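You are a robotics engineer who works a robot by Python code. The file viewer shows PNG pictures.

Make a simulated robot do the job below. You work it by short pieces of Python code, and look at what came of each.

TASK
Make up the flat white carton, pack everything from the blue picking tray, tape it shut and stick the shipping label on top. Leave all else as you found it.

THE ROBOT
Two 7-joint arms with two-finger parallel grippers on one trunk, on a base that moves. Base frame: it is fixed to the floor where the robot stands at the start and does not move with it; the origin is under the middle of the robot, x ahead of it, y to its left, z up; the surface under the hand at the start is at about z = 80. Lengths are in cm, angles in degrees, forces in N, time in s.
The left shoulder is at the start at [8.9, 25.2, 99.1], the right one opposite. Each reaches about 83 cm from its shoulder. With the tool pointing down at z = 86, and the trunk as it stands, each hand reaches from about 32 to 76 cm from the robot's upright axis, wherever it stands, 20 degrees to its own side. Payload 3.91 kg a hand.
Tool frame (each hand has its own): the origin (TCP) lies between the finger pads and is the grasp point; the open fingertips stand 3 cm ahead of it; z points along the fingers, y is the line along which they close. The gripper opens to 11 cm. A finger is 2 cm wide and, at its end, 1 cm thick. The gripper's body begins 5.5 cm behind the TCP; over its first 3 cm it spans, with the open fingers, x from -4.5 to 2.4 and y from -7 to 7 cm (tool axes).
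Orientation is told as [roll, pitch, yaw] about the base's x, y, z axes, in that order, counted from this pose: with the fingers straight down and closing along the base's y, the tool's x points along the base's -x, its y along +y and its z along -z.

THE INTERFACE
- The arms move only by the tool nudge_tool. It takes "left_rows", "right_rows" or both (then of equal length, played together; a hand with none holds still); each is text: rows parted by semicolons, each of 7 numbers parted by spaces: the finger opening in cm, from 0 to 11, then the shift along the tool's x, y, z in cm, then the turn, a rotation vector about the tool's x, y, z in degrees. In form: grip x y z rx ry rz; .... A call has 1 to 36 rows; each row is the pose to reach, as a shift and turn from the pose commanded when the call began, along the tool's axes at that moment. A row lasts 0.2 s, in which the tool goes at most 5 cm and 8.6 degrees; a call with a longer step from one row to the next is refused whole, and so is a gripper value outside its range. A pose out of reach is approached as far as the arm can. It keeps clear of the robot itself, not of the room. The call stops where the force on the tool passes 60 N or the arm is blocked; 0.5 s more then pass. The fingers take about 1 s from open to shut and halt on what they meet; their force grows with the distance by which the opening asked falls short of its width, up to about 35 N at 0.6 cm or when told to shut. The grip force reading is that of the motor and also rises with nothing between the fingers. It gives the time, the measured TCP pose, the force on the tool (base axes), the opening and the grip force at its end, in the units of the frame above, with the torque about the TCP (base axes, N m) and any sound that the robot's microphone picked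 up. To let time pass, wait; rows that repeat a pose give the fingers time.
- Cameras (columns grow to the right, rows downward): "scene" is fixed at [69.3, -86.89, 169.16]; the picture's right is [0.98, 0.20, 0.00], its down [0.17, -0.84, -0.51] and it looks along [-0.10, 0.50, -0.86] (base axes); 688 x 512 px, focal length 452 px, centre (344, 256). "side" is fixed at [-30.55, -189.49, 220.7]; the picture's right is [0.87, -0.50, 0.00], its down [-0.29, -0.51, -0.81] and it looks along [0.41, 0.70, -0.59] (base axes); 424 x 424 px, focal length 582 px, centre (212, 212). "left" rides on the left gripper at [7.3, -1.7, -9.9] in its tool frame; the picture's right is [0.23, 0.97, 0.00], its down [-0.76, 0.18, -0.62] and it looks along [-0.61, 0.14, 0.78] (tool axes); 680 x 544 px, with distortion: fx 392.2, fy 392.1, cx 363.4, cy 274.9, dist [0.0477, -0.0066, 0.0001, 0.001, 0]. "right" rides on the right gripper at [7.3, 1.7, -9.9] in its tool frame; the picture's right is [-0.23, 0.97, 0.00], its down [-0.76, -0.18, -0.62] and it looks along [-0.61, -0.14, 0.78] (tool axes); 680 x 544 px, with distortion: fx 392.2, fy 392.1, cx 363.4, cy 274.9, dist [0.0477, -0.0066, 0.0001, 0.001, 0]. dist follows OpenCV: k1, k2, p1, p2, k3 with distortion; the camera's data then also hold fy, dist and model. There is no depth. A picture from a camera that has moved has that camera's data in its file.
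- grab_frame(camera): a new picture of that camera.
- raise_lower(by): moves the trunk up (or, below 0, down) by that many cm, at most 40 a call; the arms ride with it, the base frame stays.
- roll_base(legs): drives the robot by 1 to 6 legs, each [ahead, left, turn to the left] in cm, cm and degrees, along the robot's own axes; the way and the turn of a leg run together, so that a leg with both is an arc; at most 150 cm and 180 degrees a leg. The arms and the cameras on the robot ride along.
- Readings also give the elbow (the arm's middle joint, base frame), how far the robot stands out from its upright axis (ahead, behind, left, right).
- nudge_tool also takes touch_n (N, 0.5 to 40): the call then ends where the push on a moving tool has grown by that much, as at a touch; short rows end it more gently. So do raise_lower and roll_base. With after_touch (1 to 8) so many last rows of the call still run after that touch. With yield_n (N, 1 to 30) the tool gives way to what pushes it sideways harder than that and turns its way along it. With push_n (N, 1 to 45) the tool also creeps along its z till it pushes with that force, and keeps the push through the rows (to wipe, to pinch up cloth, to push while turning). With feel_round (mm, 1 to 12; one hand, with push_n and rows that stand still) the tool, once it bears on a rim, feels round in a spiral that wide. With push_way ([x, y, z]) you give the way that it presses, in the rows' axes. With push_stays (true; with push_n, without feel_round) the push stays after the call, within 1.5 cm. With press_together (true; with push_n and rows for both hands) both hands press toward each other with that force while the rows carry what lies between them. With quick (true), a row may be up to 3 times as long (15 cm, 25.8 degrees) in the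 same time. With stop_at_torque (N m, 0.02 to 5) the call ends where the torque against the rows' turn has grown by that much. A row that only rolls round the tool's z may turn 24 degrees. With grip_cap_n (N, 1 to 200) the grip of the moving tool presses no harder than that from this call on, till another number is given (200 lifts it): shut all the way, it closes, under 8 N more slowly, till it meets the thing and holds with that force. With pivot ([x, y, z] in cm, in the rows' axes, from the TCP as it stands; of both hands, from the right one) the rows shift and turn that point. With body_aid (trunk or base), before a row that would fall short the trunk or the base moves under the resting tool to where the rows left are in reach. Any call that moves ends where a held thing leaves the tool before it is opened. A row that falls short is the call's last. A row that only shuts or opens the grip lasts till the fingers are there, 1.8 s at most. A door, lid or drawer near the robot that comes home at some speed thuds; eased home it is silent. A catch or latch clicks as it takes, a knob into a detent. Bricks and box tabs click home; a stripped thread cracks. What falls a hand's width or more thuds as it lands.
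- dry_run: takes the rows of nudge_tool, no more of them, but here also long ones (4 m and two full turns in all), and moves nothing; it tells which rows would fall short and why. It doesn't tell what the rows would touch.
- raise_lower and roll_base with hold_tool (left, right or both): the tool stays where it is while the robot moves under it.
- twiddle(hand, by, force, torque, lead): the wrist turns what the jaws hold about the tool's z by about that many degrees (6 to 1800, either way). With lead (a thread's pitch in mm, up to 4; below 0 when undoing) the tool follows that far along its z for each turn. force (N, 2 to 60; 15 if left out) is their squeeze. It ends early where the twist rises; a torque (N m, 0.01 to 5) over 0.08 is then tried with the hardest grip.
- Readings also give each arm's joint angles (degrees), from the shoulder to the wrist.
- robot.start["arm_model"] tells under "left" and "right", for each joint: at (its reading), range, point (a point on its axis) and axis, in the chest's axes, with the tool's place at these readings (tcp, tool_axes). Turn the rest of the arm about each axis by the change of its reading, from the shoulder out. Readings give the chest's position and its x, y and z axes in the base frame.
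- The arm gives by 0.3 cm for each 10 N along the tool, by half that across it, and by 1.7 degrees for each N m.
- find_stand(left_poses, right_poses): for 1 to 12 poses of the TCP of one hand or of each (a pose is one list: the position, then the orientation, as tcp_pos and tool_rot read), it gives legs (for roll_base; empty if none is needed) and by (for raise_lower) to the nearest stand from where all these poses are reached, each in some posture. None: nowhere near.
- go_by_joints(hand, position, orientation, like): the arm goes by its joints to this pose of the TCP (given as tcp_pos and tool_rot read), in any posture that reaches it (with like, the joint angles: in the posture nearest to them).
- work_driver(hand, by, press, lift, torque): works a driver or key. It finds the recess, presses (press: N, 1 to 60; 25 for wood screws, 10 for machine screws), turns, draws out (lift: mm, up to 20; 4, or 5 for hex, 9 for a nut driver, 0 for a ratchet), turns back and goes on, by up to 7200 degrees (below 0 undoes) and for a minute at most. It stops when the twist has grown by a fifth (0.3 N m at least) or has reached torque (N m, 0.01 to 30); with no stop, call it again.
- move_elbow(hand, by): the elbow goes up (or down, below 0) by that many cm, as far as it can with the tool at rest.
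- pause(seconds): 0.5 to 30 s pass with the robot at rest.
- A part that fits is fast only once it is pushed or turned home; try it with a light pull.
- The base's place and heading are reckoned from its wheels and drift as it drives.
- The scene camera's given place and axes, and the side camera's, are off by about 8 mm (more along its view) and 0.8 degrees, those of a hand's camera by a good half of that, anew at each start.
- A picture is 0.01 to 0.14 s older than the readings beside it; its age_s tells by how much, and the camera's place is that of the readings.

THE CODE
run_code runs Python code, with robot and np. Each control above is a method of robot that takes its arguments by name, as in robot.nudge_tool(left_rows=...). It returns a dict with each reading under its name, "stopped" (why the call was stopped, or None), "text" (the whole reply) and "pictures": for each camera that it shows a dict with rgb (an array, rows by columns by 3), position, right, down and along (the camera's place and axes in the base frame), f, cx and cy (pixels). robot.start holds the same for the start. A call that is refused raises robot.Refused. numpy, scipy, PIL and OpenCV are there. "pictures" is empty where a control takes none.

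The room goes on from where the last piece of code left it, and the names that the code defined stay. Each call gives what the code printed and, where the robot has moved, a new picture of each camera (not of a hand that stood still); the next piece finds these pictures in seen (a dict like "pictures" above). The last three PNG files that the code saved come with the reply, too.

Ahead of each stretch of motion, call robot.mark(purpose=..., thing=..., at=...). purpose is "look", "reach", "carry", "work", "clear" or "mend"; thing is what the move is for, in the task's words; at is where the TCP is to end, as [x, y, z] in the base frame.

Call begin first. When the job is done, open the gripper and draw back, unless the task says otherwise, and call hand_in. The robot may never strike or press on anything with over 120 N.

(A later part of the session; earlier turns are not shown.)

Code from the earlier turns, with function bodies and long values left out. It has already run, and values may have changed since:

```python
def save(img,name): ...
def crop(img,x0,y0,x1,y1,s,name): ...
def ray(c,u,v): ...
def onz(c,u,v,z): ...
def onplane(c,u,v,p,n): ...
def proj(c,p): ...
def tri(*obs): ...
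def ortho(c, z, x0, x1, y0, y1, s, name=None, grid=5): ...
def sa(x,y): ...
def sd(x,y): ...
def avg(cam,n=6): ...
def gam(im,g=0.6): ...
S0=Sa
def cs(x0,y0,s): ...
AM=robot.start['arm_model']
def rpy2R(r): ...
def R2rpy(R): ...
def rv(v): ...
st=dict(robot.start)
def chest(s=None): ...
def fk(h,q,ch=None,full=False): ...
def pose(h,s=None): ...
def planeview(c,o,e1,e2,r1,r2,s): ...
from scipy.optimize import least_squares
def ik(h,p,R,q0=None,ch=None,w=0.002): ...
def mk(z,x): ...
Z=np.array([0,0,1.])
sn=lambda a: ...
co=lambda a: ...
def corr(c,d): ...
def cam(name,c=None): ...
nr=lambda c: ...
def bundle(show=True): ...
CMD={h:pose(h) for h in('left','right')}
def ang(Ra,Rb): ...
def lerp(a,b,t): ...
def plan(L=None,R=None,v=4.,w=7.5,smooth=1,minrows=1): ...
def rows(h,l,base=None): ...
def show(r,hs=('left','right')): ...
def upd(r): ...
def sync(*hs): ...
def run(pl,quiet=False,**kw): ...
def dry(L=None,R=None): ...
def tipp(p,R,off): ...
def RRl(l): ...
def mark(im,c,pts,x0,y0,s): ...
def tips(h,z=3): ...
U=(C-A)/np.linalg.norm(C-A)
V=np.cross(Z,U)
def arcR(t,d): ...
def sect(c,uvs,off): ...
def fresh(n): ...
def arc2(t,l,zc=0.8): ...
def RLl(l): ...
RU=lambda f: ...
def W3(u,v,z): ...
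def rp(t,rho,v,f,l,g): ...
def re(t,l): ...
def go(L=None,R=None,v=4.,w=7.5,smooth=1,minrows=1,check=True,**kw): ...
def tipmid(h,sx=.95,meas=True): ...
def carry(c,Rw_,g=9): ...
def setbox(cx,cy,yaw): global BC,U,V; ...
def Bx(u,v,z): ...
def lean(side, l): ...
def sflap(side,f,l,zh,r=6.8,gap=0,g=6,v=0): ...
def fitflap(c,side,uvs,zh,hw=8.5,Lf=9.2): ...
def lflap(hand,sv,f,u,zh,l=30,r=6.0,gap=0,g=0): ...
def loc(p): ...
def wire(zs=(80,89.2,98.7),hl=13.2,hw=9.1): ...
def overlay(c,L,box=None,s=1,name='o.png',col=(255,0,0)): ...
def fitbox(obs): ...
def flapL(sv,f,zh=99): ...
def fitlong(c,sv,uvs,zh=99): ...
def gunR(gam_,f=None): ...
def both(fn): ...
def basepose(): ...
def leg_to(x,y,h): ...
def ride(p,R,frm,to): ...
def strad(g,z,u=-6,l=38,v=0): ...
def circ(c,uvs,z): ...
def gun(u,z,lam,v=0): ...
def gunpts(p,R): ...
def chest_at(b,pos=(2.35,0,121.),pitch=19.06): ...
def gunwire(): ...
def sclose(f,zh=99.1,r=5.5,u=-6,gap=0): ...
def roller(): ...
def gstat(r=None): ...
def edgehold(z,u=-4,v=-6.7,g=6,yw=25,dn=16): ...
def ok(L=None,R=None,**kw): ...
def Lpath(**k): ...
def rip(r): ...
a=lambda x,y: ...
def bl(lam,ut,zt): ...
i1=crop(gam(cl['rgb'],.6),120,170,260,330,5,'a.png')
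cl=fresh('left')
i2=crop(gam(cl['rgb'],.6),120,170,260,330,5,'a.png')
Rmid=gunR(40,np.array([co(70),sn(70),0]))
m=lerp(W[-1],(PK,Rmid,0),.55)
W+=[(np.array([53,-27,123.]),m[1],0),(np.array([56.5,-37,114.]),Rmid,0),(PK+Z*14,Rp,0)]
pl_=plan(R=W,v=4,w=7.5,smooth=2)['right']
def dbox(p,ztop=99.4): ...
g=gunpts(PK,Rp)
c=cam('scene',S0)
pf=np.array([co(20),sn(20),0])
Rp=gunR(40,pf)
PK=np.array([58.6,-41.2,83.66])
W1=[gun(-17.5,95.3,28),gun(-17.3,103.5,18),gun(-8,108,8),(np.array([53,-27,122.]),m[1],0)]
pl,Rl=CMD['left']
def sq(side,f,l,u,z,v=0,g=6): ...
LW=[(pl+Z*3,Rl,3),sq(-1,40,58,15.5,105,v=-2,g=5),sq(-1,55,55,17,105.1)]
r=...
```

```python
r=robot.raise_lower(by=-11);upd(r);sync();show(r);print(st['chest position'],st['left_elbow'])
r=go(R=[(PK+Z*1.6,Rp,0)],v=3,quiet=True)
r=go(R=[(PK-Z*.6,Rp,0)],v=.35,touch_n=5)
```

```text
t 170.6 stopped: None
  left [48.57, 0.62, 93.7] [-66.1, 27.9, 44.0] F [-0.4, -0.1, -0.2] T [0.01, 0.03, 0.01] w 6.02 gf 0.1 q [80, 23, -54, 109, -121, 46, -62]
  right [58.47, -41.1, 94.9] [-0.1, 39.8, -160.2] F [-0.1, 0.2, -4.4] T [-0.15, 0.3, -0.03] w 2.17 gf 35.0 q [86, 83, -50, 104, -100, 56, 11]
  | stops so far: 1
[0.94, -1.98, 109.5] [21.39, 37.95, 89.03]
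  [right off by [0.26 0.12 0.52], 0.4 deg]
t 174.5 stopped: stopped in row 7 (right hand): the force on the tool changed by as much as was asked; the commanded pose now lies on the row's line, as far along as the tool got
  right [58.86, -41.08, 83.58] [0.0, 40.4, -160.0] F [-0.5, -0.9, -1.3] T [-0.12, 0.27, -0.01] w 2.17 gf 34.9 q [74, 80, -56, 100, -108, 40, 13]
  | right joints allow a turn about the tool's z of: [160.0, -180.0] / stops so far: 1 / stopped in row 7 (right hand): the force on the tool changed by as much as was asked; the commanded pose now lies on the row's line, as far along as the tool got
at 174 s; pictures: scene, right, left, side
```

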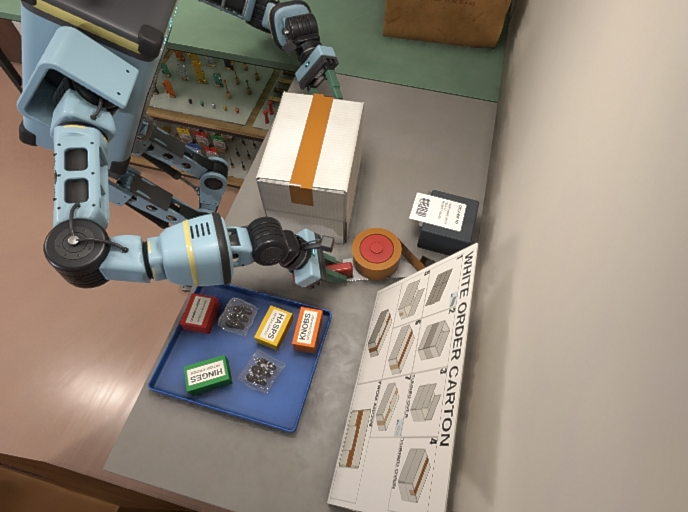

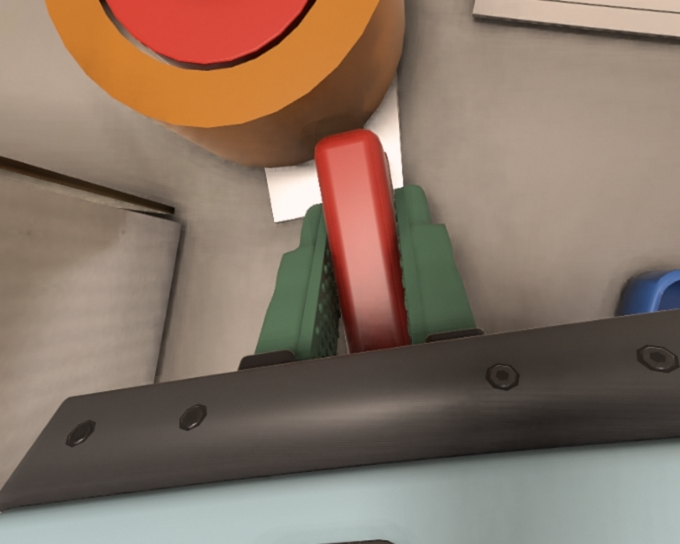

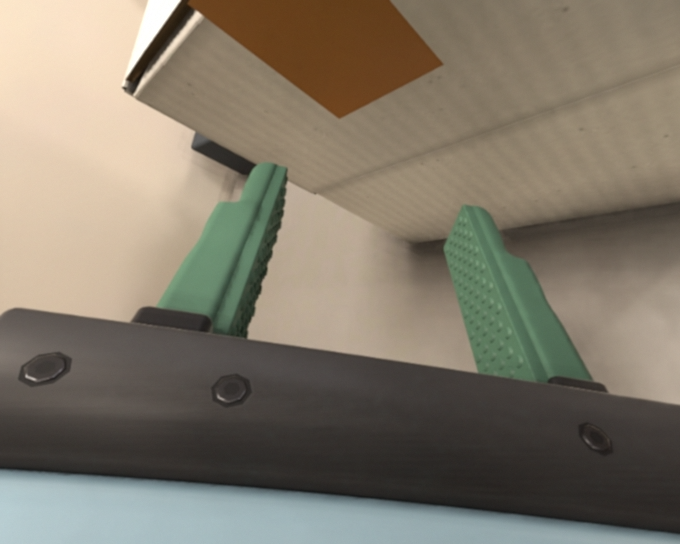

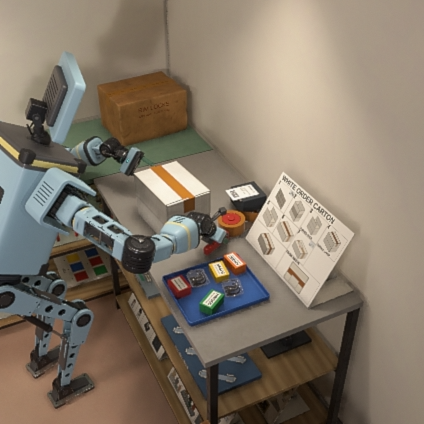

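```python
sync();pr,Rr=CMD['right'];PARK=(pr.copy(),Rr.copy());refP=fresh('right')
robot.mark(purpose='clear',thing='tape gun',at=list(pr+Z*8))
r=run({'right':[(pr,Rr,5.5)]},quiet=True);P6=fresh('right')
r=robot.move_elbow(hand='left',by=12);upd(r);print(st['left_elbow']);sync('left')
FLIP=np.diag([-1.,-1,1])
def sq(side,f,l,u,z,v=0,g=6):
    R=rv(U*f)@lean(side,l)
    if side>0: R=R@FLIP
    return (tipp(Bx(side*u,v,z),R,[-.95 if side>0 else .95,0,3]),R,g)
Lw=[sq(-1,50,52,16.5,94.1),sq(-1,45,50,15.5,94.1),sq(-1,45,50,14.2,94.1)]
R1=sq(1,45,48,16,94.1);Rw=[(pr+Z*7-Rr[:,2]*2,Rr,6),R1,sq(1,45,48,14.2,94.1)]
robot.mark(purpose='reach',thing='carton',at=list(Rw[-1][0]))
r=go(Lw,Rw,v=3);print(st['left_elbow'],st['right_elbow'])
r=go([sq(-1,45,50,12.85,94.1)],[sq(1,45,48,12.85,94.1)],v=.45)
print(loc(tipmid('left')),loc(tipmid('right',-.95)))
```

```text
[24.2, 42.63, 100.91]
t 181.4 stopped: None
  left [48.54, -2.14, 94.86] [-57.3, 32.9, 52.5] F [-0.5, 0.4, 0.4] T [-0.01, 0.04, 0.0] w 6.02 gf 0.1 q [108, 26, -84, 108, -124, 34, -26]
  right [49.99, -36.14, 95.02] [-55.9, -31.5, 130.9] F [-0.3, 0.3, 0.2] T [-0.01, -0.01, 0.02] w 5.88 gf 0.1 q [72, 97, -53, 108, -28, 39, 52]
  | left joints allow a turn about the tool's z of: [210.0, -250.0] / right joints allow a turn about the tool's z of: [190.0, -230.0] / stops so far: 1
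[26.56, 40.06, 102.05] [13.31, -59.33, 111.06]
  [left off by [ 0.05  0.41 -0.08], 0.6 deg]
  [right off by [ 0.05 -0.56 -0.01], 0.8 deg]
t 182.3 stopped: None
  left [48.69, -2.93, 94.87] [-56.8, 32.4, 52.9] F [-1.5, 12.0, 2.7] T [0.32, 0.1, -0.21] w 6.02 gf 0.0 q [108, 24, -84, 107, -125, 35, -26]
  right [50.15, -35.34, 95.01] [-56.0, -31.4, 130.1] F [3.1, -11.6, 1.6] T [0.2, 0.02, -0.41] w 5.89 gf 0.7 q [71, 97, -53, 109, -30, 36, 54]
  | left joints allow a turn about the tool's z of: [210.0, -250.0] / right joints allow a turn about the tool's z of: [120.0, -230.0] / stops so far: 1
[-13.27   0.07  93.99] [13.43  0.06 94.07]
at 182 s; pictures: scene, right, left, side
```

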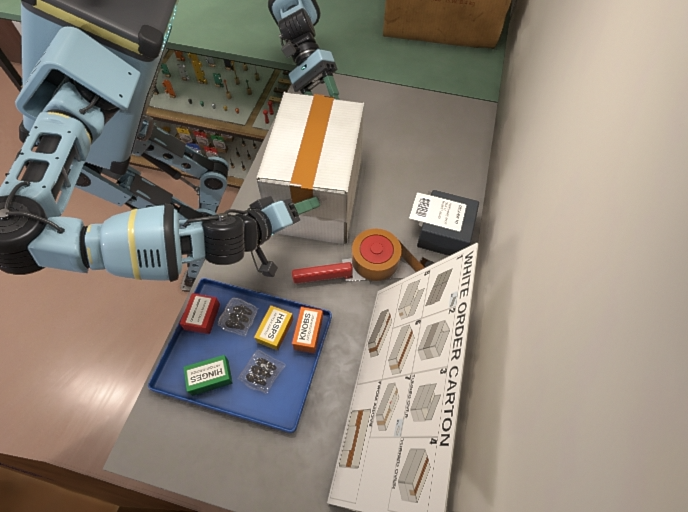

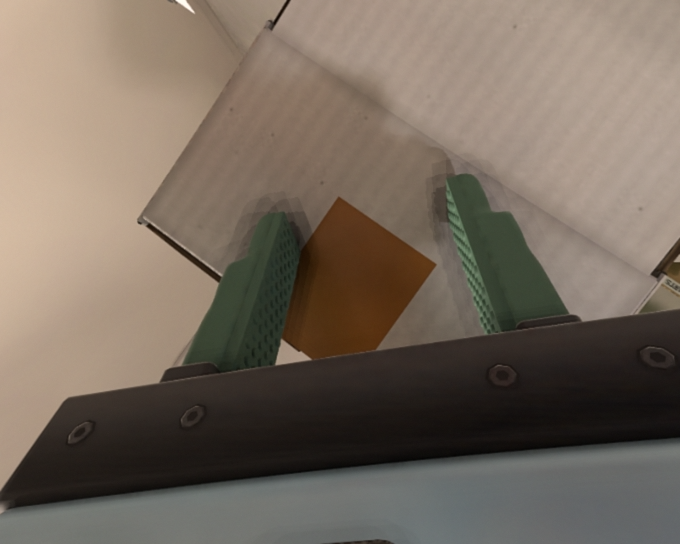

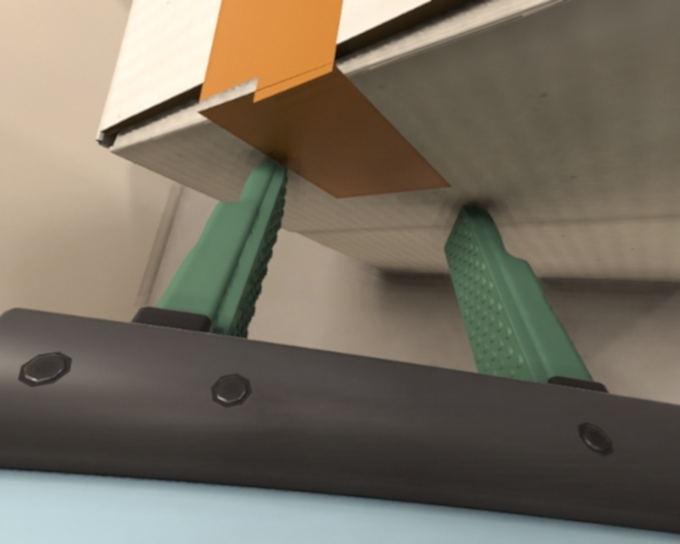

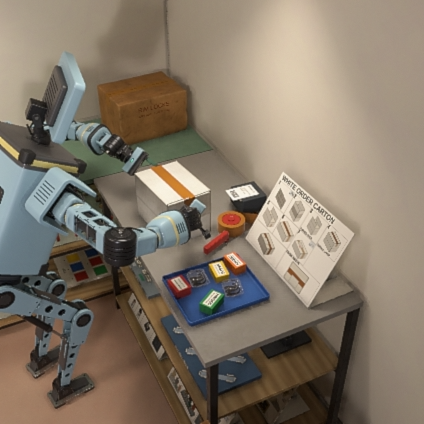

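```python
def turn(c0,c1,h0,h1,uq=12.9):
    Lw=[];Rw=[]
    for s,f,cl in((0,0,.9),(.18,12,1.5),(.36,28,1.5),(.55,45,1.5),(.75,62,1.5),(.9,77,1.3),(1,90,1.0),(1,90,.05)):
        setbox(*(np.array(c0)+(np.array(c1)-c0)*s));z=80+h0*co(f)+h1*sn(f)+cl
        Lw.append(sq(-1,45-f,50,uq,z));Rw.append(sq(1,45-f,48,uq,z))
    return Lw,Rw
c0=(BC[0],BC[1],2.8);c1=(50,-12.5,2.8);c2=(48.5,-11,2.8)
Lw,Rw=turn(c0,c1,14.05,9.1)
robot.mark(purpose='carry',thing='carton, turned over',at=list(Rw[-1][0]))
r=go(Lw,Rw,v=2.2,w=6,smooth=0);print(st['left_elbow'],st['right_elbow'])
```

```text
[left off by [-0.16  0.45  0.14], 0.9 deg]
  [right off by [ 0.   -0.56 -0.08], 0.8 deg]
t 186.0 stopped: None
  left [49.92, 3.78, 90.14] [57.6, 33.1, 132.3] F [-1.4, 11.2, 2.1] T [-0.19, 0.07, -0.32] w 6.05 gf 1.7 q [106, 9, -77, 49, -45, 89, -39]
  right [51.69, -28.76, 89.99] [55.6, -31.4, 54.5] F [4.2, -10.7, 3.1] T [-0.21, -0.14, -0.23] w 5.87 gf 0.0 q [92, 54, -56, 65, -49, 107, 135]
  | left joints allow a turn about the tool's z of: [140.0, -240.0] / right joints allow a turn about the tool's z of: [40.0, -310.0] / stops so far: 1
[29.69, 31.05, 100.63] [30.82, -47.89, 99.41]
at 186 s; pictures: scene, right, left, side
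```

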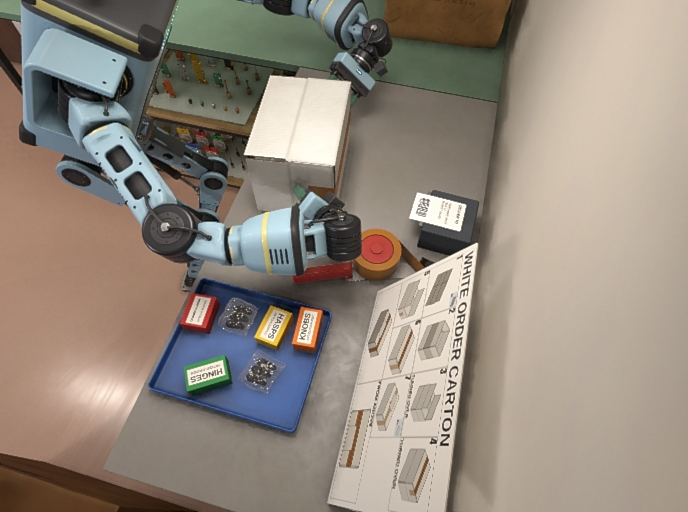

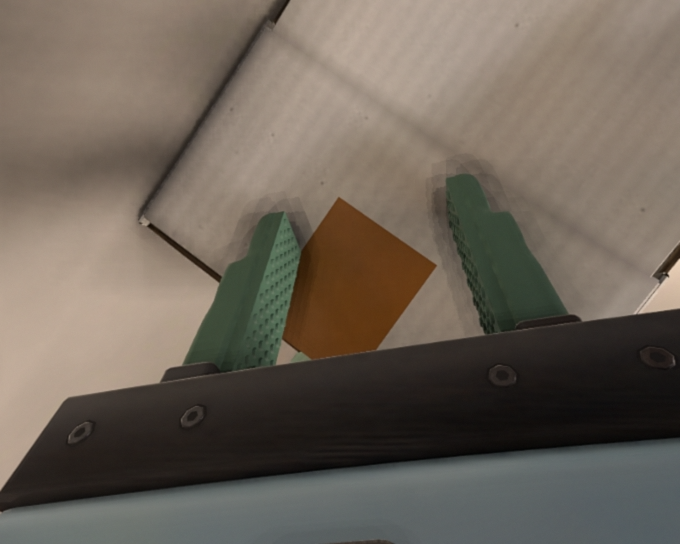

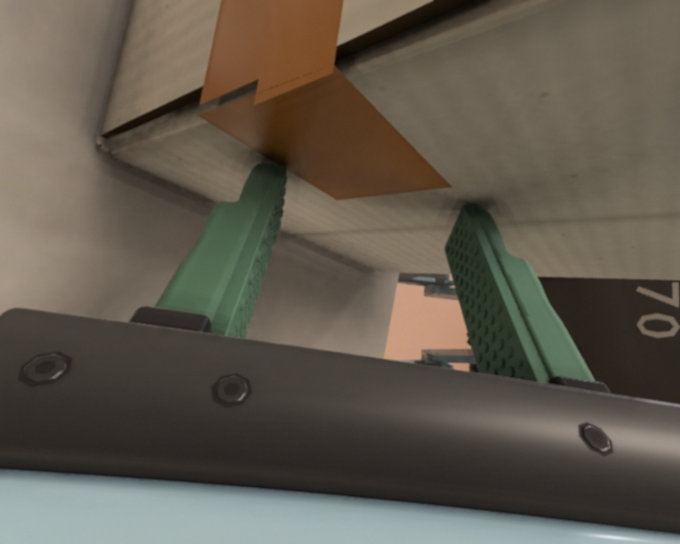

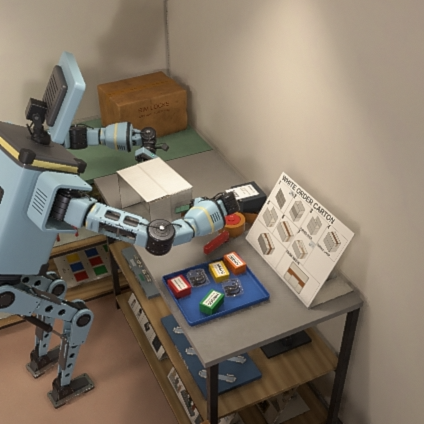

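```python
setbox(*c1)
robot.mark(purpose='reach',thing='carton',at=list(sq(1,45,48,12.9,89.1,v=-.8)[0]))
Lw=[sq(-1,-45,50,14.6,89.15)]+[sq(-1,f,50,14.8,89.1,v=-.8*(f+45)/90) for f in(-30,0,30)]+[sq(-1,45,50,14.4,89.1,v=-.8)]
Rw=[sq(1,-45,48,14.7,89.15)]+[sq(1,f,48,14.9,89.1,v=-.8*(f+45)/90) for f in(-30,0,30)]+[sq(1,45,48,14.5,89.1,v=-.8)]
r=go(Lw,Rw,v=.9,w=7.5,smooth=0,quiet=True)
r=go([sq(-1,45,50,12.9,89.1,v=-.8)],[sq(1,45,48,12.9,89.1,v=-.8)],v=.5)
q=Bx(0,-.8,0)
if not r['stopped'] and abs(st['left_force'][1])>7:
    Lw,Rw=turn((q[0],q[1],2.8),c2,9.1,6.1)
    robot.mark(purpose='carry',thing='carton, turned over',at=list(Rw[-1][0]))
    r=go(Lw,Rw,v=2.2,w=6,smooth=0);print(st['left_elbow'],st['right_elbow'])
```

```text
[left off by [0.12 0.43 0.02], 0.7 deg]
  [right off by [-0.17 -0.59 -0.07], 0.9 deg]
t 190.7 stopped: None
  left [47.7, 3.64, 89.97] [-57.4, 32.9, 53.3] F [1.5, 8.6, 1.1] T [-0.18, -0.02, 0.35] w 6.06 gf 1.0 q [99, 35, -81, 111, -123, 30, -36]
  right [48.88, -28.92, 89.95] [-55.5, -31.0, 130.7] F [-0.3, -8.3, 0.3] T [-0.31, 0.03, 0.18] w 5.91 gf 0.4 q [60, 90, -47, 117, -44, 25, 64]
  | left joints allow a turn about the tool's z of: [190.0, -260.0] / right joints allow a turn about the tool's z of: [110.0, -230.0] / stops so far: 1
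  [left off by [0.06 0.57 0.12], 0.9 deg]
  [right off by [-0.13 -0.44 -0.05], 0.9 deg]
t 194.3 stopped: None
  left [48.64, 5.4, 87.12] [56.4, 32.4, 132.7] F [0.9, 9.0, -1.1] T [0.23, -0.12, 0.07] w 6.06 gf 1.2 q [102, 13, -77, 55, -47, 86, -39]
  right [50.06, -27.14, 87.02] [56.6, -31.7, 55.3] F [-0.1, -8.8, 6.9] T [0.3, 0.19, 0.3] w 5.97 gf 2.5 q [86, 53, -53, 68, -51, 105, 135]
  | left joints allow a turn about the tool's z of: [140.0, -240.0] / right joints allow a turn about the tool's z of: [40.0, -310.0] / stops so far: 1
[28.88, 33.25, 98.89] [30.17, -47.63, 97.53]
at 194 s; pictures: scene, right, left, side
```

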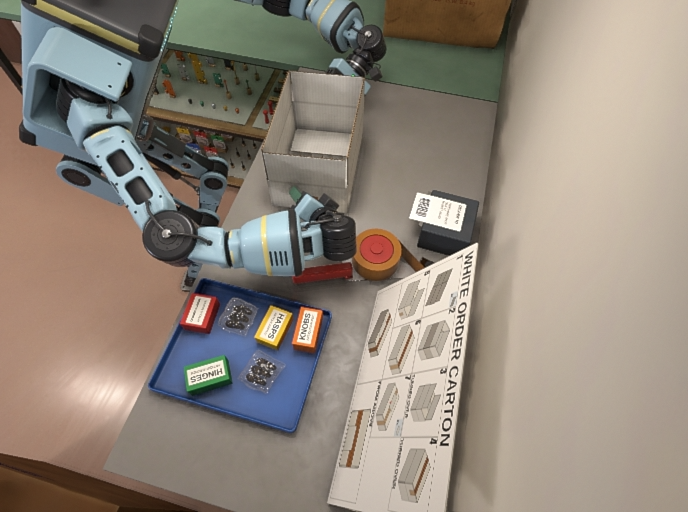

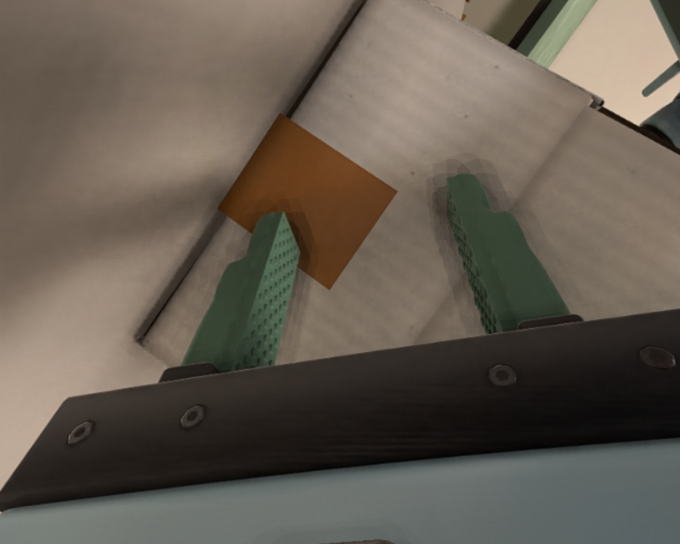

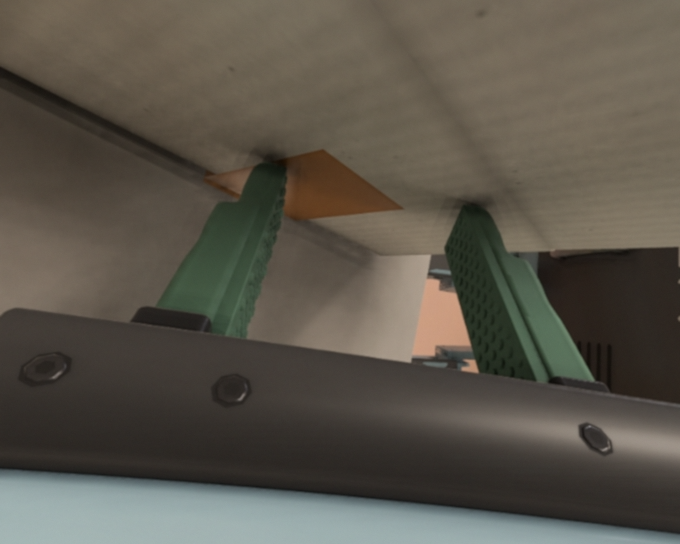

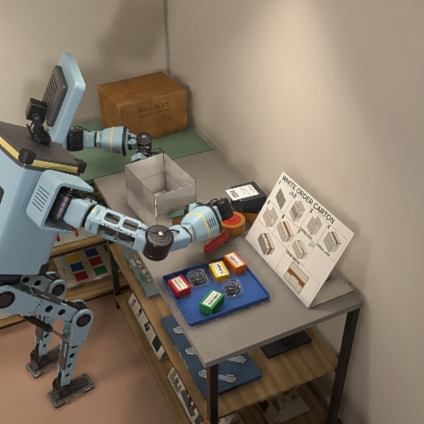

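```python
import inspect
print(st.keys())
c,_=avg('scene',6); SC=cam('scene',c); save(SC['rgb'],'a.png')
crop(SC['rgb'],150,270,360,430,5,'b.png')
c,_=avg('side',4); SD=cam('side',c); crop(SD['rgb'],0,0,424,424,2,'c.png')
```

```text
dict_keys(['stopped', 'text', 'clock', 'left_tcp_pos', 'left_tool_rot', 'left_force', 'left_wrist_torque', 'left_width', 'left_grip_force', 'left_joint angles', 'left_elbow', 'right_tcp_pos', 'right_tool_rot', 'right_force', 'right_wrist_torque', 'right_width', 'right_grip_force', 'right_joint angles', 'right_elbow', 'trunk travel left (down, up)', 'robot x, y, heading', 'stands out', 'chest position', 'chest axes', 'pictures', 'arm_model', "left joints allow a turn about the tool's z of", "right joints allow a turn about the tool's z of", 'stopped in row 12 (right hand)', 'stopped in row 10 (right hand)', 'left_mean force', 'right_mean force', 'left hand out of reach, approached as far as the arm can', 'stopped in row 3 (right hand)', 'stopped in row 7 (right hand)', 'stopped in row 8 (right hand)', 'stops so far', 'stopped in leg 1', 'heard'])
at 194 s; pictures: a.png, b.png, c.png
```

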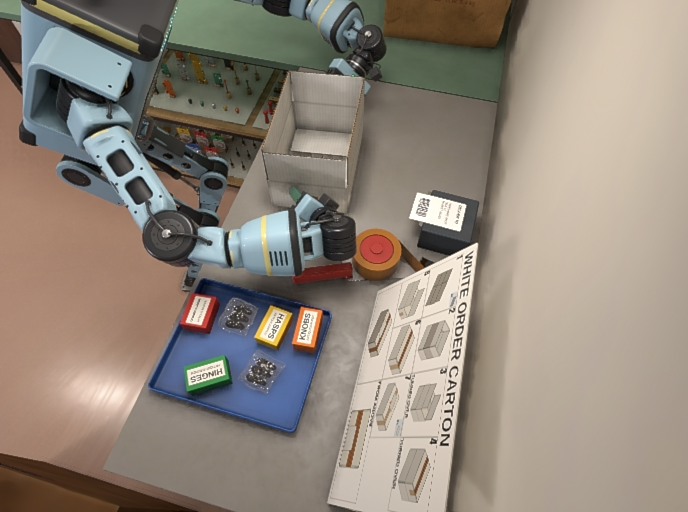

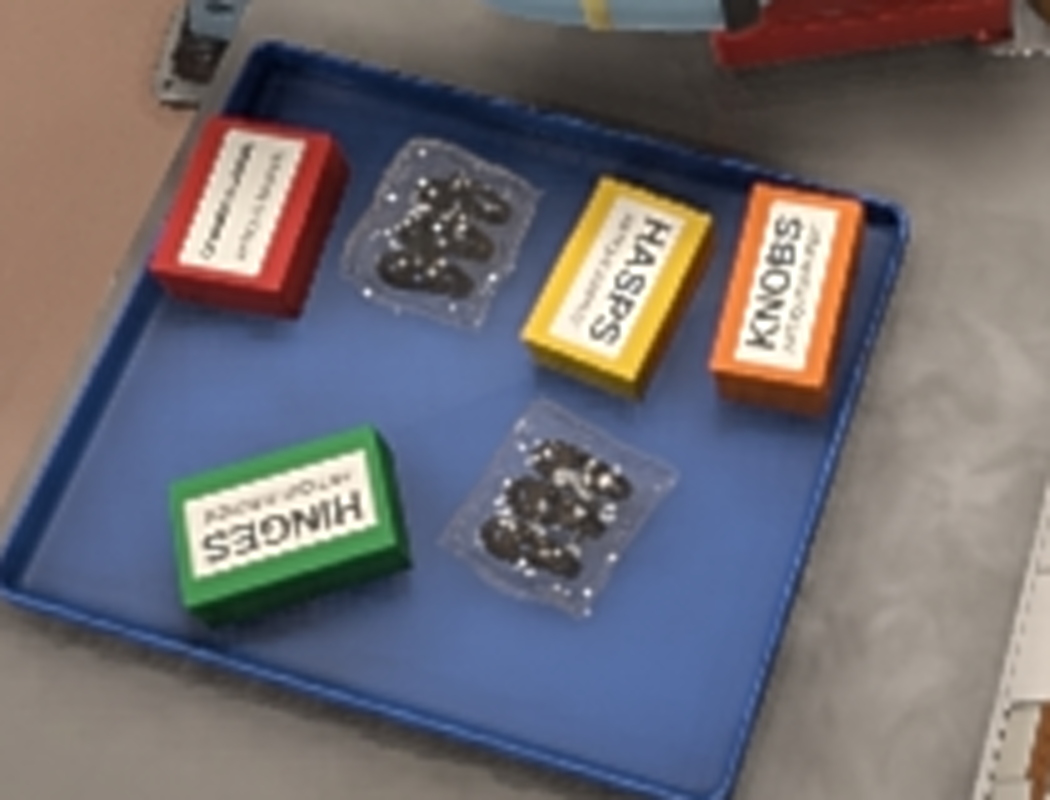

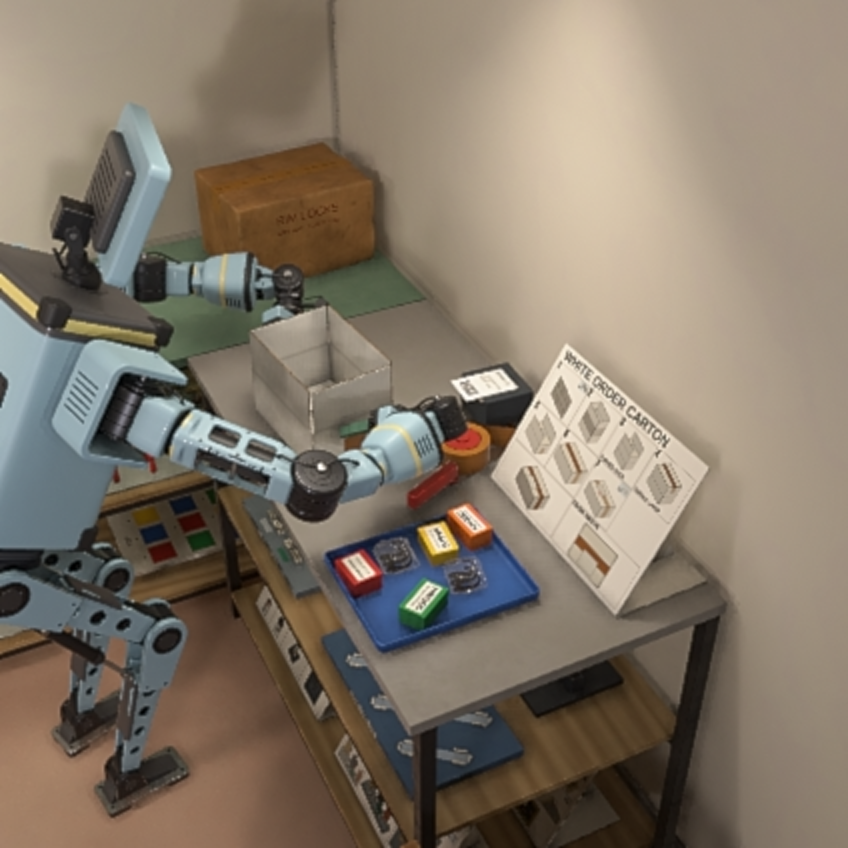

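```python
c,_=avg('scene',12); SC=cam('scene',c)
T=cs(150,270,5)
obs={'red':([(210,117),(332,135),(283,290),(152,265)],{1:(348,177),2:(299,317),3:(172,298)}),
'yellow':([(602,175),(712,213),(637,387),(523,340)],{2:(640,402),3:(533,365)}),
'orange':([(752,183),(863,200),(823,390),(710,372)],{2:(822,415),3:(718,405)}),
'green':([(168,483),(375,425),(400,545),(188,612)],{1:(390,455),2:(410,567),3:(205,625)})}
def bcorn(x,z0=80.3):
    cx,cy,yw,a,b,h=x; e=np.array([co(yw),sn(yw),0]);f=np.cross(Z,e)
    return [np.array([cx,cy,z])+e*i*a/2+f*j*b/2 for z in(z0+h,z0) for i,j in((-1,1),(1,1),(1,-1),(-1,-1))]
def bwire(x,z0=80.3):
    C=bcorn(x,z0);return [(C[i],C[(i+1)%4]) for i in range(4)]+[(C[4+i],C[4+(i+1)%4]) for i in range(4)]+[(C[i],C[i+4]) for i in range(4)]
IT={}
for k,(top,bot) in obs.items():
    p0=onz(SC,*T(*np.mean(top,0)),84)
    def f(x):
        C=bcorn(x);return np.concatenate([proj(SC,C[i])-T(*top[i]) for i in range(4)]+[proj(SC,C[4+i])-T(*q) for i,q in bot.items()])
    s=least_squares(f,[p0[0],p0[1],0,5,7.5,3.5]);IT[k]=s.x;print(k,s.x,np.abs(s.fun).max())
for k,pts in {'bagA':[(415,137),(543,190),(478,327),(345,272)],'bagB':[(540,398),(680,470),(588,617),(440,545)]}.items():
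    print(k,[onz(SC,*T(*q),81).round(1) for q in pts])
print('tray',[onz(SC,*T(*q),82.5).round(1) for q in [(255,42),(910,212),(735,812),(-5,580)]])
overlay(SC,sum([bwire(x) for x in IT.values()],[]),(150,270,360,440),5,'a.png',(255,255,255))
ortho(SC,81,25,65,-82,-42,22,'b.png')
crop(SC['rgb'],325,235,485,512,4,'c.png')
```

```text
red [ 33.83 -56.03   1.26   5.4    6.71   3.35] 0.9606732684869712
yellow [ 49.58 -55.81  -8.49   4.94   7.78   2.41] 0.6839651921934546
orange [ 56.5  -55.14   2.12   4.48   8.21   3.46] 0.7749309324364049
green [ 39.73 -67.92  28.37   7.96   4.89   2.86] 1.0737460652823074
bagA [array([ 38.9, -50.8,  81. ]), array([ 45., -52.,  81.]), array([ 44.1, -58.4,  81. ]), array([ 38. , -57.2,  81. ])]
bagB [array([ 47.5, -60.8,  81. ]), array([ 53.8, -62.6,  81. ]), array([ 51.8, -68.8,  81. ]), array([ 45.4, -67.3,  81. ])]
tray [array([ 31.2, -48.4,  82.5]), array([ 60.6, -50.6,  82.5]), array([ 59.3, -74.8,  82.5]), array([ 29.7, -72.3,  82.5])]
at 194 s; pictures: a.png, b.png, c.png
```

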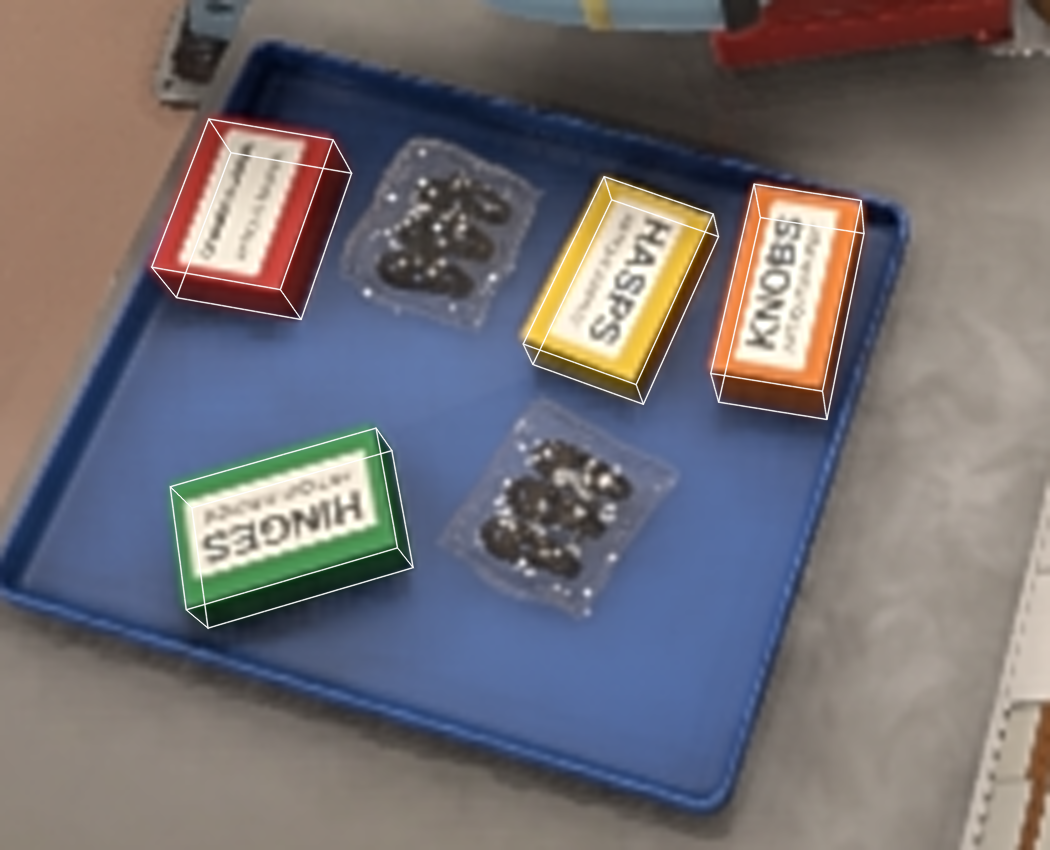

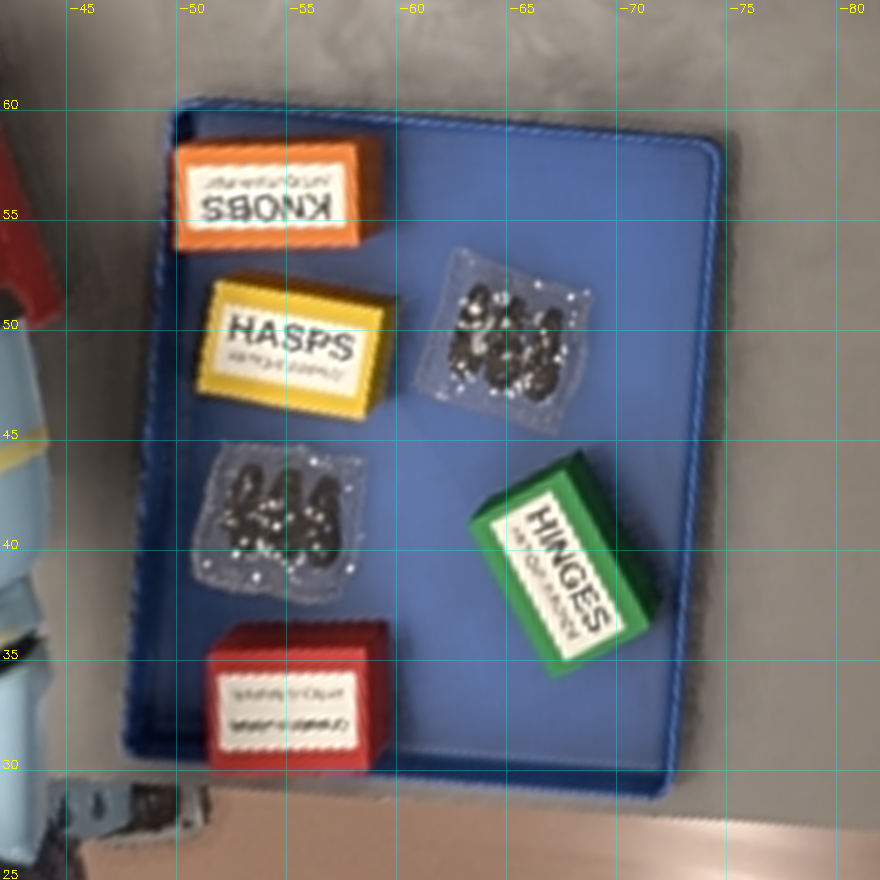

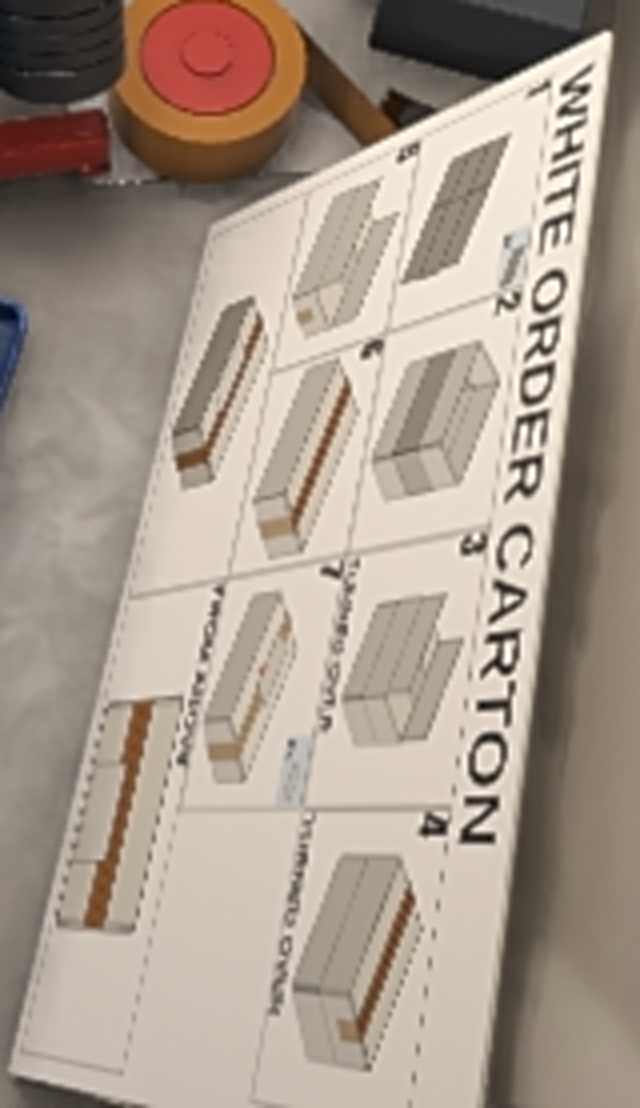

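```python
overlay(SC,wire((80,90.2,99.3),13.2,9.1),(240,50,400,230),5,'a.png')
overlay(SD,wire((80,90.2,99.3),13.2,9.1),(110,135,240,245),7,'b.png')
print(st['chest position'],st['chest axes'],st['left_elbow'],st['right_elbow'],st['left_joint angles'],st['right_joint angles'])
print(AM['right']['range'])
p,R,pts,axs=fk('right',st['right_joint angles'],full=True);print(pts.round(1),p, (R.T@(pts-p).T).T.round(1))
def down(hd,l=0):
    # camera heading hd, lean l>0: top of the tool toward the camera side
    c=np.array([co(hd),sn(hd),0]);return mk(-Z*co(l)-c*sn(l),c*co(l)-Z*sn(l))
for nm,p,hd,l in [('yellow',[49.6,-55.8,84],-8.5,0),('yellowHi',[49.6,-55.8,104],-8.5,0),('red',[33.8,-56,84],1,0),('red15',[33.8,-56,84],1,18),('orange',[56.5,-55,84],92,0),('orange',[56.5,-55,84],-88,0),('green',[39.7,-68,84],118,0),('green',[39.7,-68,84],-62,0),('green18',[39.7,-68,84],-62,18),
  ('cL',Bx(-8.6,0,84.5),-87,18),('cLhi',Bx(-5,0,104),-87,18),('cR',Bx(8.6,0,84.5),93,18),('cRhi',Bx(5,0,104),93,18),('c0',Bx(0,0,84.5),93,0),('c0',Bx(0,0,104),93,0),('c0',Bx(0,0,104),-87,0),('cA',Bx(0,-2.7,104),3,0)]:
    q,e=ik('right',np.array(p,float),down(hd,l),q0=[*st['right_joint angles'][:6],0]);print(nm,hd,l,q.round(),round(e,2),fk('right',q,full=True)[2][3].round())
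```

```text
[1.01, -1.96, 109.61] [[0.8469, 0.147, -0.5111], [-0.1712, 0.9852, -0.0002], [0.5035, 0.0877, 0.8595]] [28.88, 33.25, 98.89] [30.17, -47.63, 97.53] [102.4, 13.1, -77.2, 54.7, -47.1, 86.0, -39.2] [85.8, 52.9, -53.2, 68.4, -50.7, 105.1, 134.6]
[[-66.0, 170.0], [-23.0, 147.0], [-147.0, 147.0], [2.0, 144.0], [-164.0, 164.0], [-115.0, 115.0], [-172.0, 172.0]]
[[  5.8 -19.6 108.6]
 [  7.  -26.5 108.6]
 [ 13.2 -33.5 105.1]
 [ 30.1 -48.   97.5]
 [ 40.3 -47.4  96.3]
 [ 60.1 -40.7  96.1]
 [ 57.2 -36.8  93.5]] [ 50.12 -27.16  87.17] [[  4.9  46.   18.5]
 [  9.1  45.4  13. ]
 [ 12.8  39.    6.4]
 [ 18.8  22.4  -9.2]
 [ 14.2  14.4 -13.6]
 [  0.   -0.  -19. ]
 [  0.    0.  -13.5]]
yellow -8.5 0 [ 83.  83. -57.  83. -94.  85.  17.] 0.0 [ 19. -58. 106.]
yellowHi -8.5 0 [129.  79. -73.  78. -94. 114.  16.] 0.0 [ 21. -57. 111.]
red 1 0 [ 84. 111. -75. 113. -86.  67.  12.] 0.0 [  6. -59. 115.]
red15 1 18 [ 78. 101. -66. 103. -83.  88.  11.] 0.0 [ 11. -60. 112.]
orange 92 0 [ 96.  69. -64.  64. -99.  89. -89.] 0.0 [ 26. -54. 104.]
orange -88 0 [  93.   68.  -59.   64. -101.   91.   91.] 0.0 [ 26. -54. 103.]
green 118 0 [  81.  100.  -69.   79.  -80.   73. -129.] 0.0 [ 11. -60. 111.]
green -62 0 [ 77. 100. -66.  79. -79.  73.  51.] 0.0 [ 11. -59. 112.]
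green18 -62 18 [ 78.  90. -61.  58. -72.  93.  38.] 0.0 [ 16. -59. 108.]
cL -87 18 [  85.   25.  -52.  100. -113.   97.  156.] 0.0 [ 35. -34.  92.]
cLhi -87 18 [119.  34. -63.  99. -82.  98. 164.] 0.0 [ 38. -38. 109.]
cR 93 18 [ 104.   42.  -78.  105. -109.  110.  -23.] 0.0 [ 36. -42. 101.]
cRhi 93 18 [139.  35. -91.  98. -81. 114. -21.] 0.0 [ 37. -38. 117.]
c0 93 0 [ 101.   37.  -72.  103. -105.   99.  -20.] 0.0 [ 37. -39. 100.]
c0 93 0 [122.  33. -66.  98. -86. 114. -18.] 0.0 [ 39. -37. 110.]
c0 -87 0 [122.  34. -67.  98. -85. 114. 162.] 0.0 [ 39. -37. 110.]
cA 3 0 [121.  35. -65. 104. -83. 114.  78.] 0.0 [ 38. -38. 110.]
at 194 s; pictures: a.png, b.png
```

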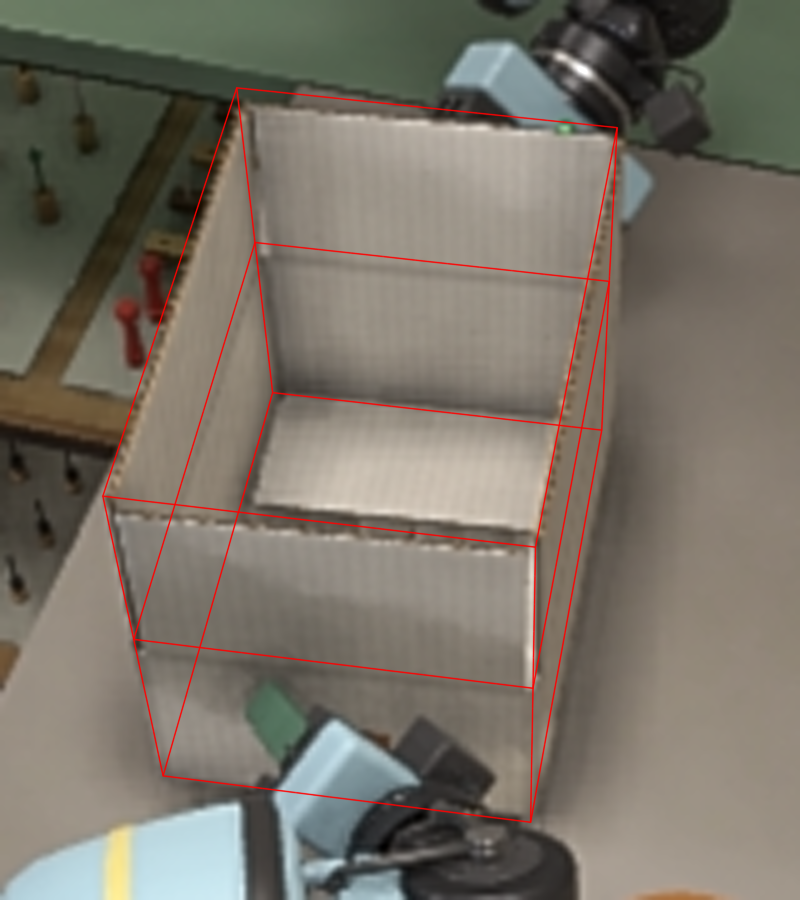

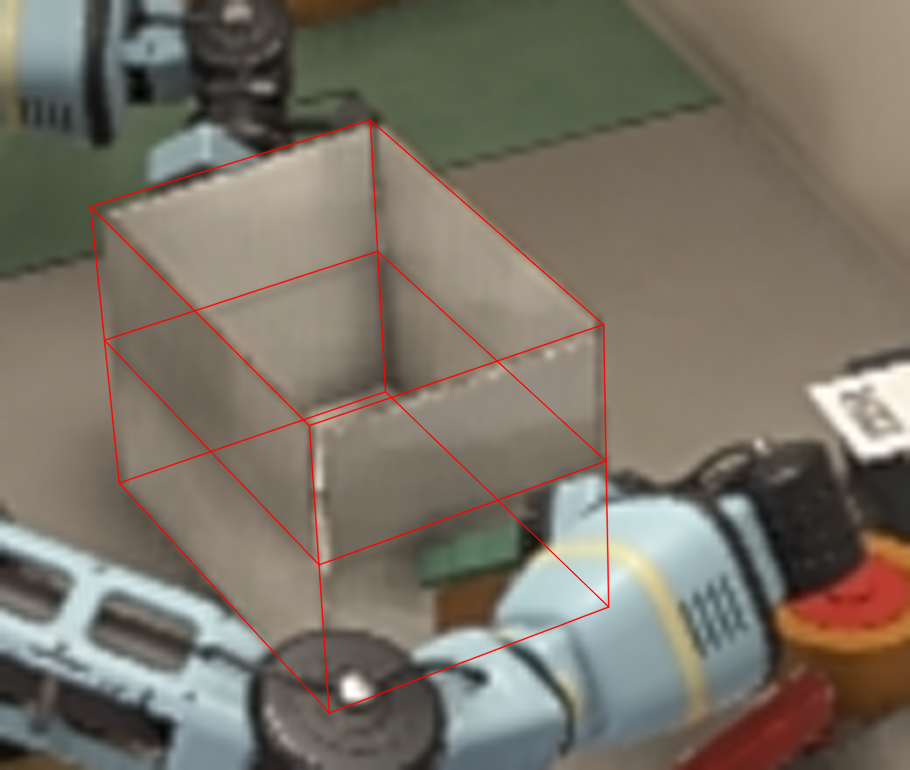

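```python
pl_,Rl_,_=sq(-1,-45,50,12.9,86.15);pr_,Rr_,_=sq(1,-45,48,12.9,86.15)
print(CMD['left'][0],pl_,CMD['right'][0],pr_)
robot.mark(purpose='clear',thing='white carton',at=(pr_+U*4+Z*17).round(1).tolist())
r=go(L=[(pl_-U*1.3+Z*.05,Rl_,6),(pl_-U*4+Z*2.5,Rl_,6)],R=[(pr_+U*1.3+Z*.15,Rr_,6),(pr_+U*4+Z*2.5,Rr_,6)],v=1.4,smooth=0)
r=robot.raise_lower(by=14.5);upd(r);show(r);sync()
print(st['chest position'],st['chest axes'],st['left_elbow'],st['right_elbow'],st['trunk travel left (down, up)'],basepose())
for nm,p,hd,l in [('yellow',[49.6,-55.8,84],-8.5,0),('yellowHi',[49.6,-55.8,104],-8.5,0),('red',[33.8,-56,84],1,0),('red15',[33.8,-56,84],1,18),('orange',[56.5,-55,84],92,0),('orange',[56.5,-55,84],-88,0),('green',[39.7,-68,84],118,0),('green',[39.7,-68,84],-62,0),('green18',[39.7,-68,84],-62,18),
  ('cL',Bx(-8.6,0,84.5),-87,18),('cLhi',Bx(-5,0,104),-87,18),('cR',Bx(8.6,0,84.5),93,18),('cRhi',Bx(5,0,104),93,18),('c0',Bx(0,0,84.5),93,0),('c0',Bx(0,0,104),93,0),('c0',Bx(0,0,104),-87,0),('cA',Bx(0,-2.7,104),3,0)]:
    q,e=ik('right',np.array(p,float),down(hd,l),q0=[*st['right_joint angles'][:6],0]);print(nm,hd,l,q.round(),round(e,2),fk('right',q,full=True)[2][3].round())
```

```text
[48.58  4.83 87.  ] [48.58  4.83 87.  ] [ 50.19 -26.7   87.07] [ 50.19 -26.7   87.07]
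t 195.6 stopped: None
  left [48.45, 8.82, 89.48] [57.0, 32.8, 132.7] F [-0.1, -0.6, 0.5] T [0.02, -0.01, 0.0] w 5.96 gf 0.0 q [104, 18, -77, 58, -44, 88, -39]
  right [50.34, -30.73, 89.39] [56.1, -31.4, 54.8] F [-0.2, -0.4, 0.0] T [0.04, -0.04, 0.02] w 5.91 gf 0.1 q [88, 56, -52, 66, -50, 109, 134]
  | left joints allow a turn about the tool's z of: [140.0, -240.0] / right joints allow a turn about the tool's z of: [40.0, -310.0] / stops so far: 1
t 197.9 stopped: None
  left [48.36, 8.87, 103.73] [57.5, 32.7, 133.1] F [-0.4, 0.3, 0.1] T [0.01, 0.01, 0.0] w 5.96 gf 0.1 q [89, -2, -69, 15, -55, 106, -54]
  right [50.38, -30.71, 103.72] [56.7, -31.4, 54.4] F [-0.7, 1.4, -0.2] T [0.04, 0.01, 0.0] w 5.91 gf 0.0 q [79, 44, -61, 42, -54, 115, 125]
  | stops so far: 1
[-4.45, -2.9, 124.65] [[0.9637, 0.1675, -0.2079], [-0.1712, 0.9852, 0.0002], [0.2049, 0.0354, 0.9782]] [25.59, 24.07, 117.46] [29.47, -44.17, 115.6] [-49.5, 1.9] [-4.5  -2.99 10.1 ]
yellow -8.5 0 [ 66.  63. -74.  55. -94.  68.   9.] 0.0 [ 21. -53. 115.]
yellowHi -8.5 0 [ 82.  73. -65.  71. -97.  94.  14.] 0.0 [ 19. -56. 121.]
red 1 0 [ 57.  90. -83.  94. -94.  52.  15.] 0.0 [ 10. -60. 122.]
red15 1 18 [ 58.  80. -78.  82. -90.  75.   9.] 0.0 [ 14. -58. 119.]
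orange 92 0 [  78.   40.  -84.   11.  -84.   70. -113.] 0.49 [ 30. -42. 113.]
orange -88 0 [ 78.  39. -85.  11. -83.  70.  67.] 0.49 [ 30. -42. 113.]
green 118 0 [  54.   78.  -72.   55.  -81.   61. -134.] 0.0 [ 15. -58. 118.]
green -62 0 [ 57.  78. -76.  55. -79.  60.  45.] 0.0 [ 15. -58. 118.]
green18 -62 18 [ 65.  58. -76.  11. -70.  85.  18.] 0.71 [ 23. -51. 113.]
cL -87 18 [  61.   20.  -61.   74. -118.   76.  139.] 0.0 [ 28. -32. 104.]
cLhi -87 18 [  79.   30.  -60.   91. -101.   91.  151.] 0.0 [ 32. -37. 114.]
cR 93 18 [  80.   32.  -94.   79. -116.   87.  -31.] 0.0 [ 32. -37. 113.]
cRhi 93 18 [  95.   32.  -84.   89. -104.  108.  -28.] 0.0 [ 34. -37. 121.]
c0 93 0 [  77.   28.  -86.   78. -110.   77.  -32.] 0.0 [ 31. -36. 111.]
c0 93 0 [  91.   32.  -76.   90. -100.   98.  -27.] 0.0 [ 33. -38. 119.]
c0 -87 0 [  82.   30.  -63.   90. -108.  106.  151.] 0.0 [ 33. -36. 115.]
cA 3 0 [  86.   34.  -70.   97. -102.  102.   67.] 0.0 [ 33. -38. 117.]
at 198 s; pictures: scene, right, left, side
```

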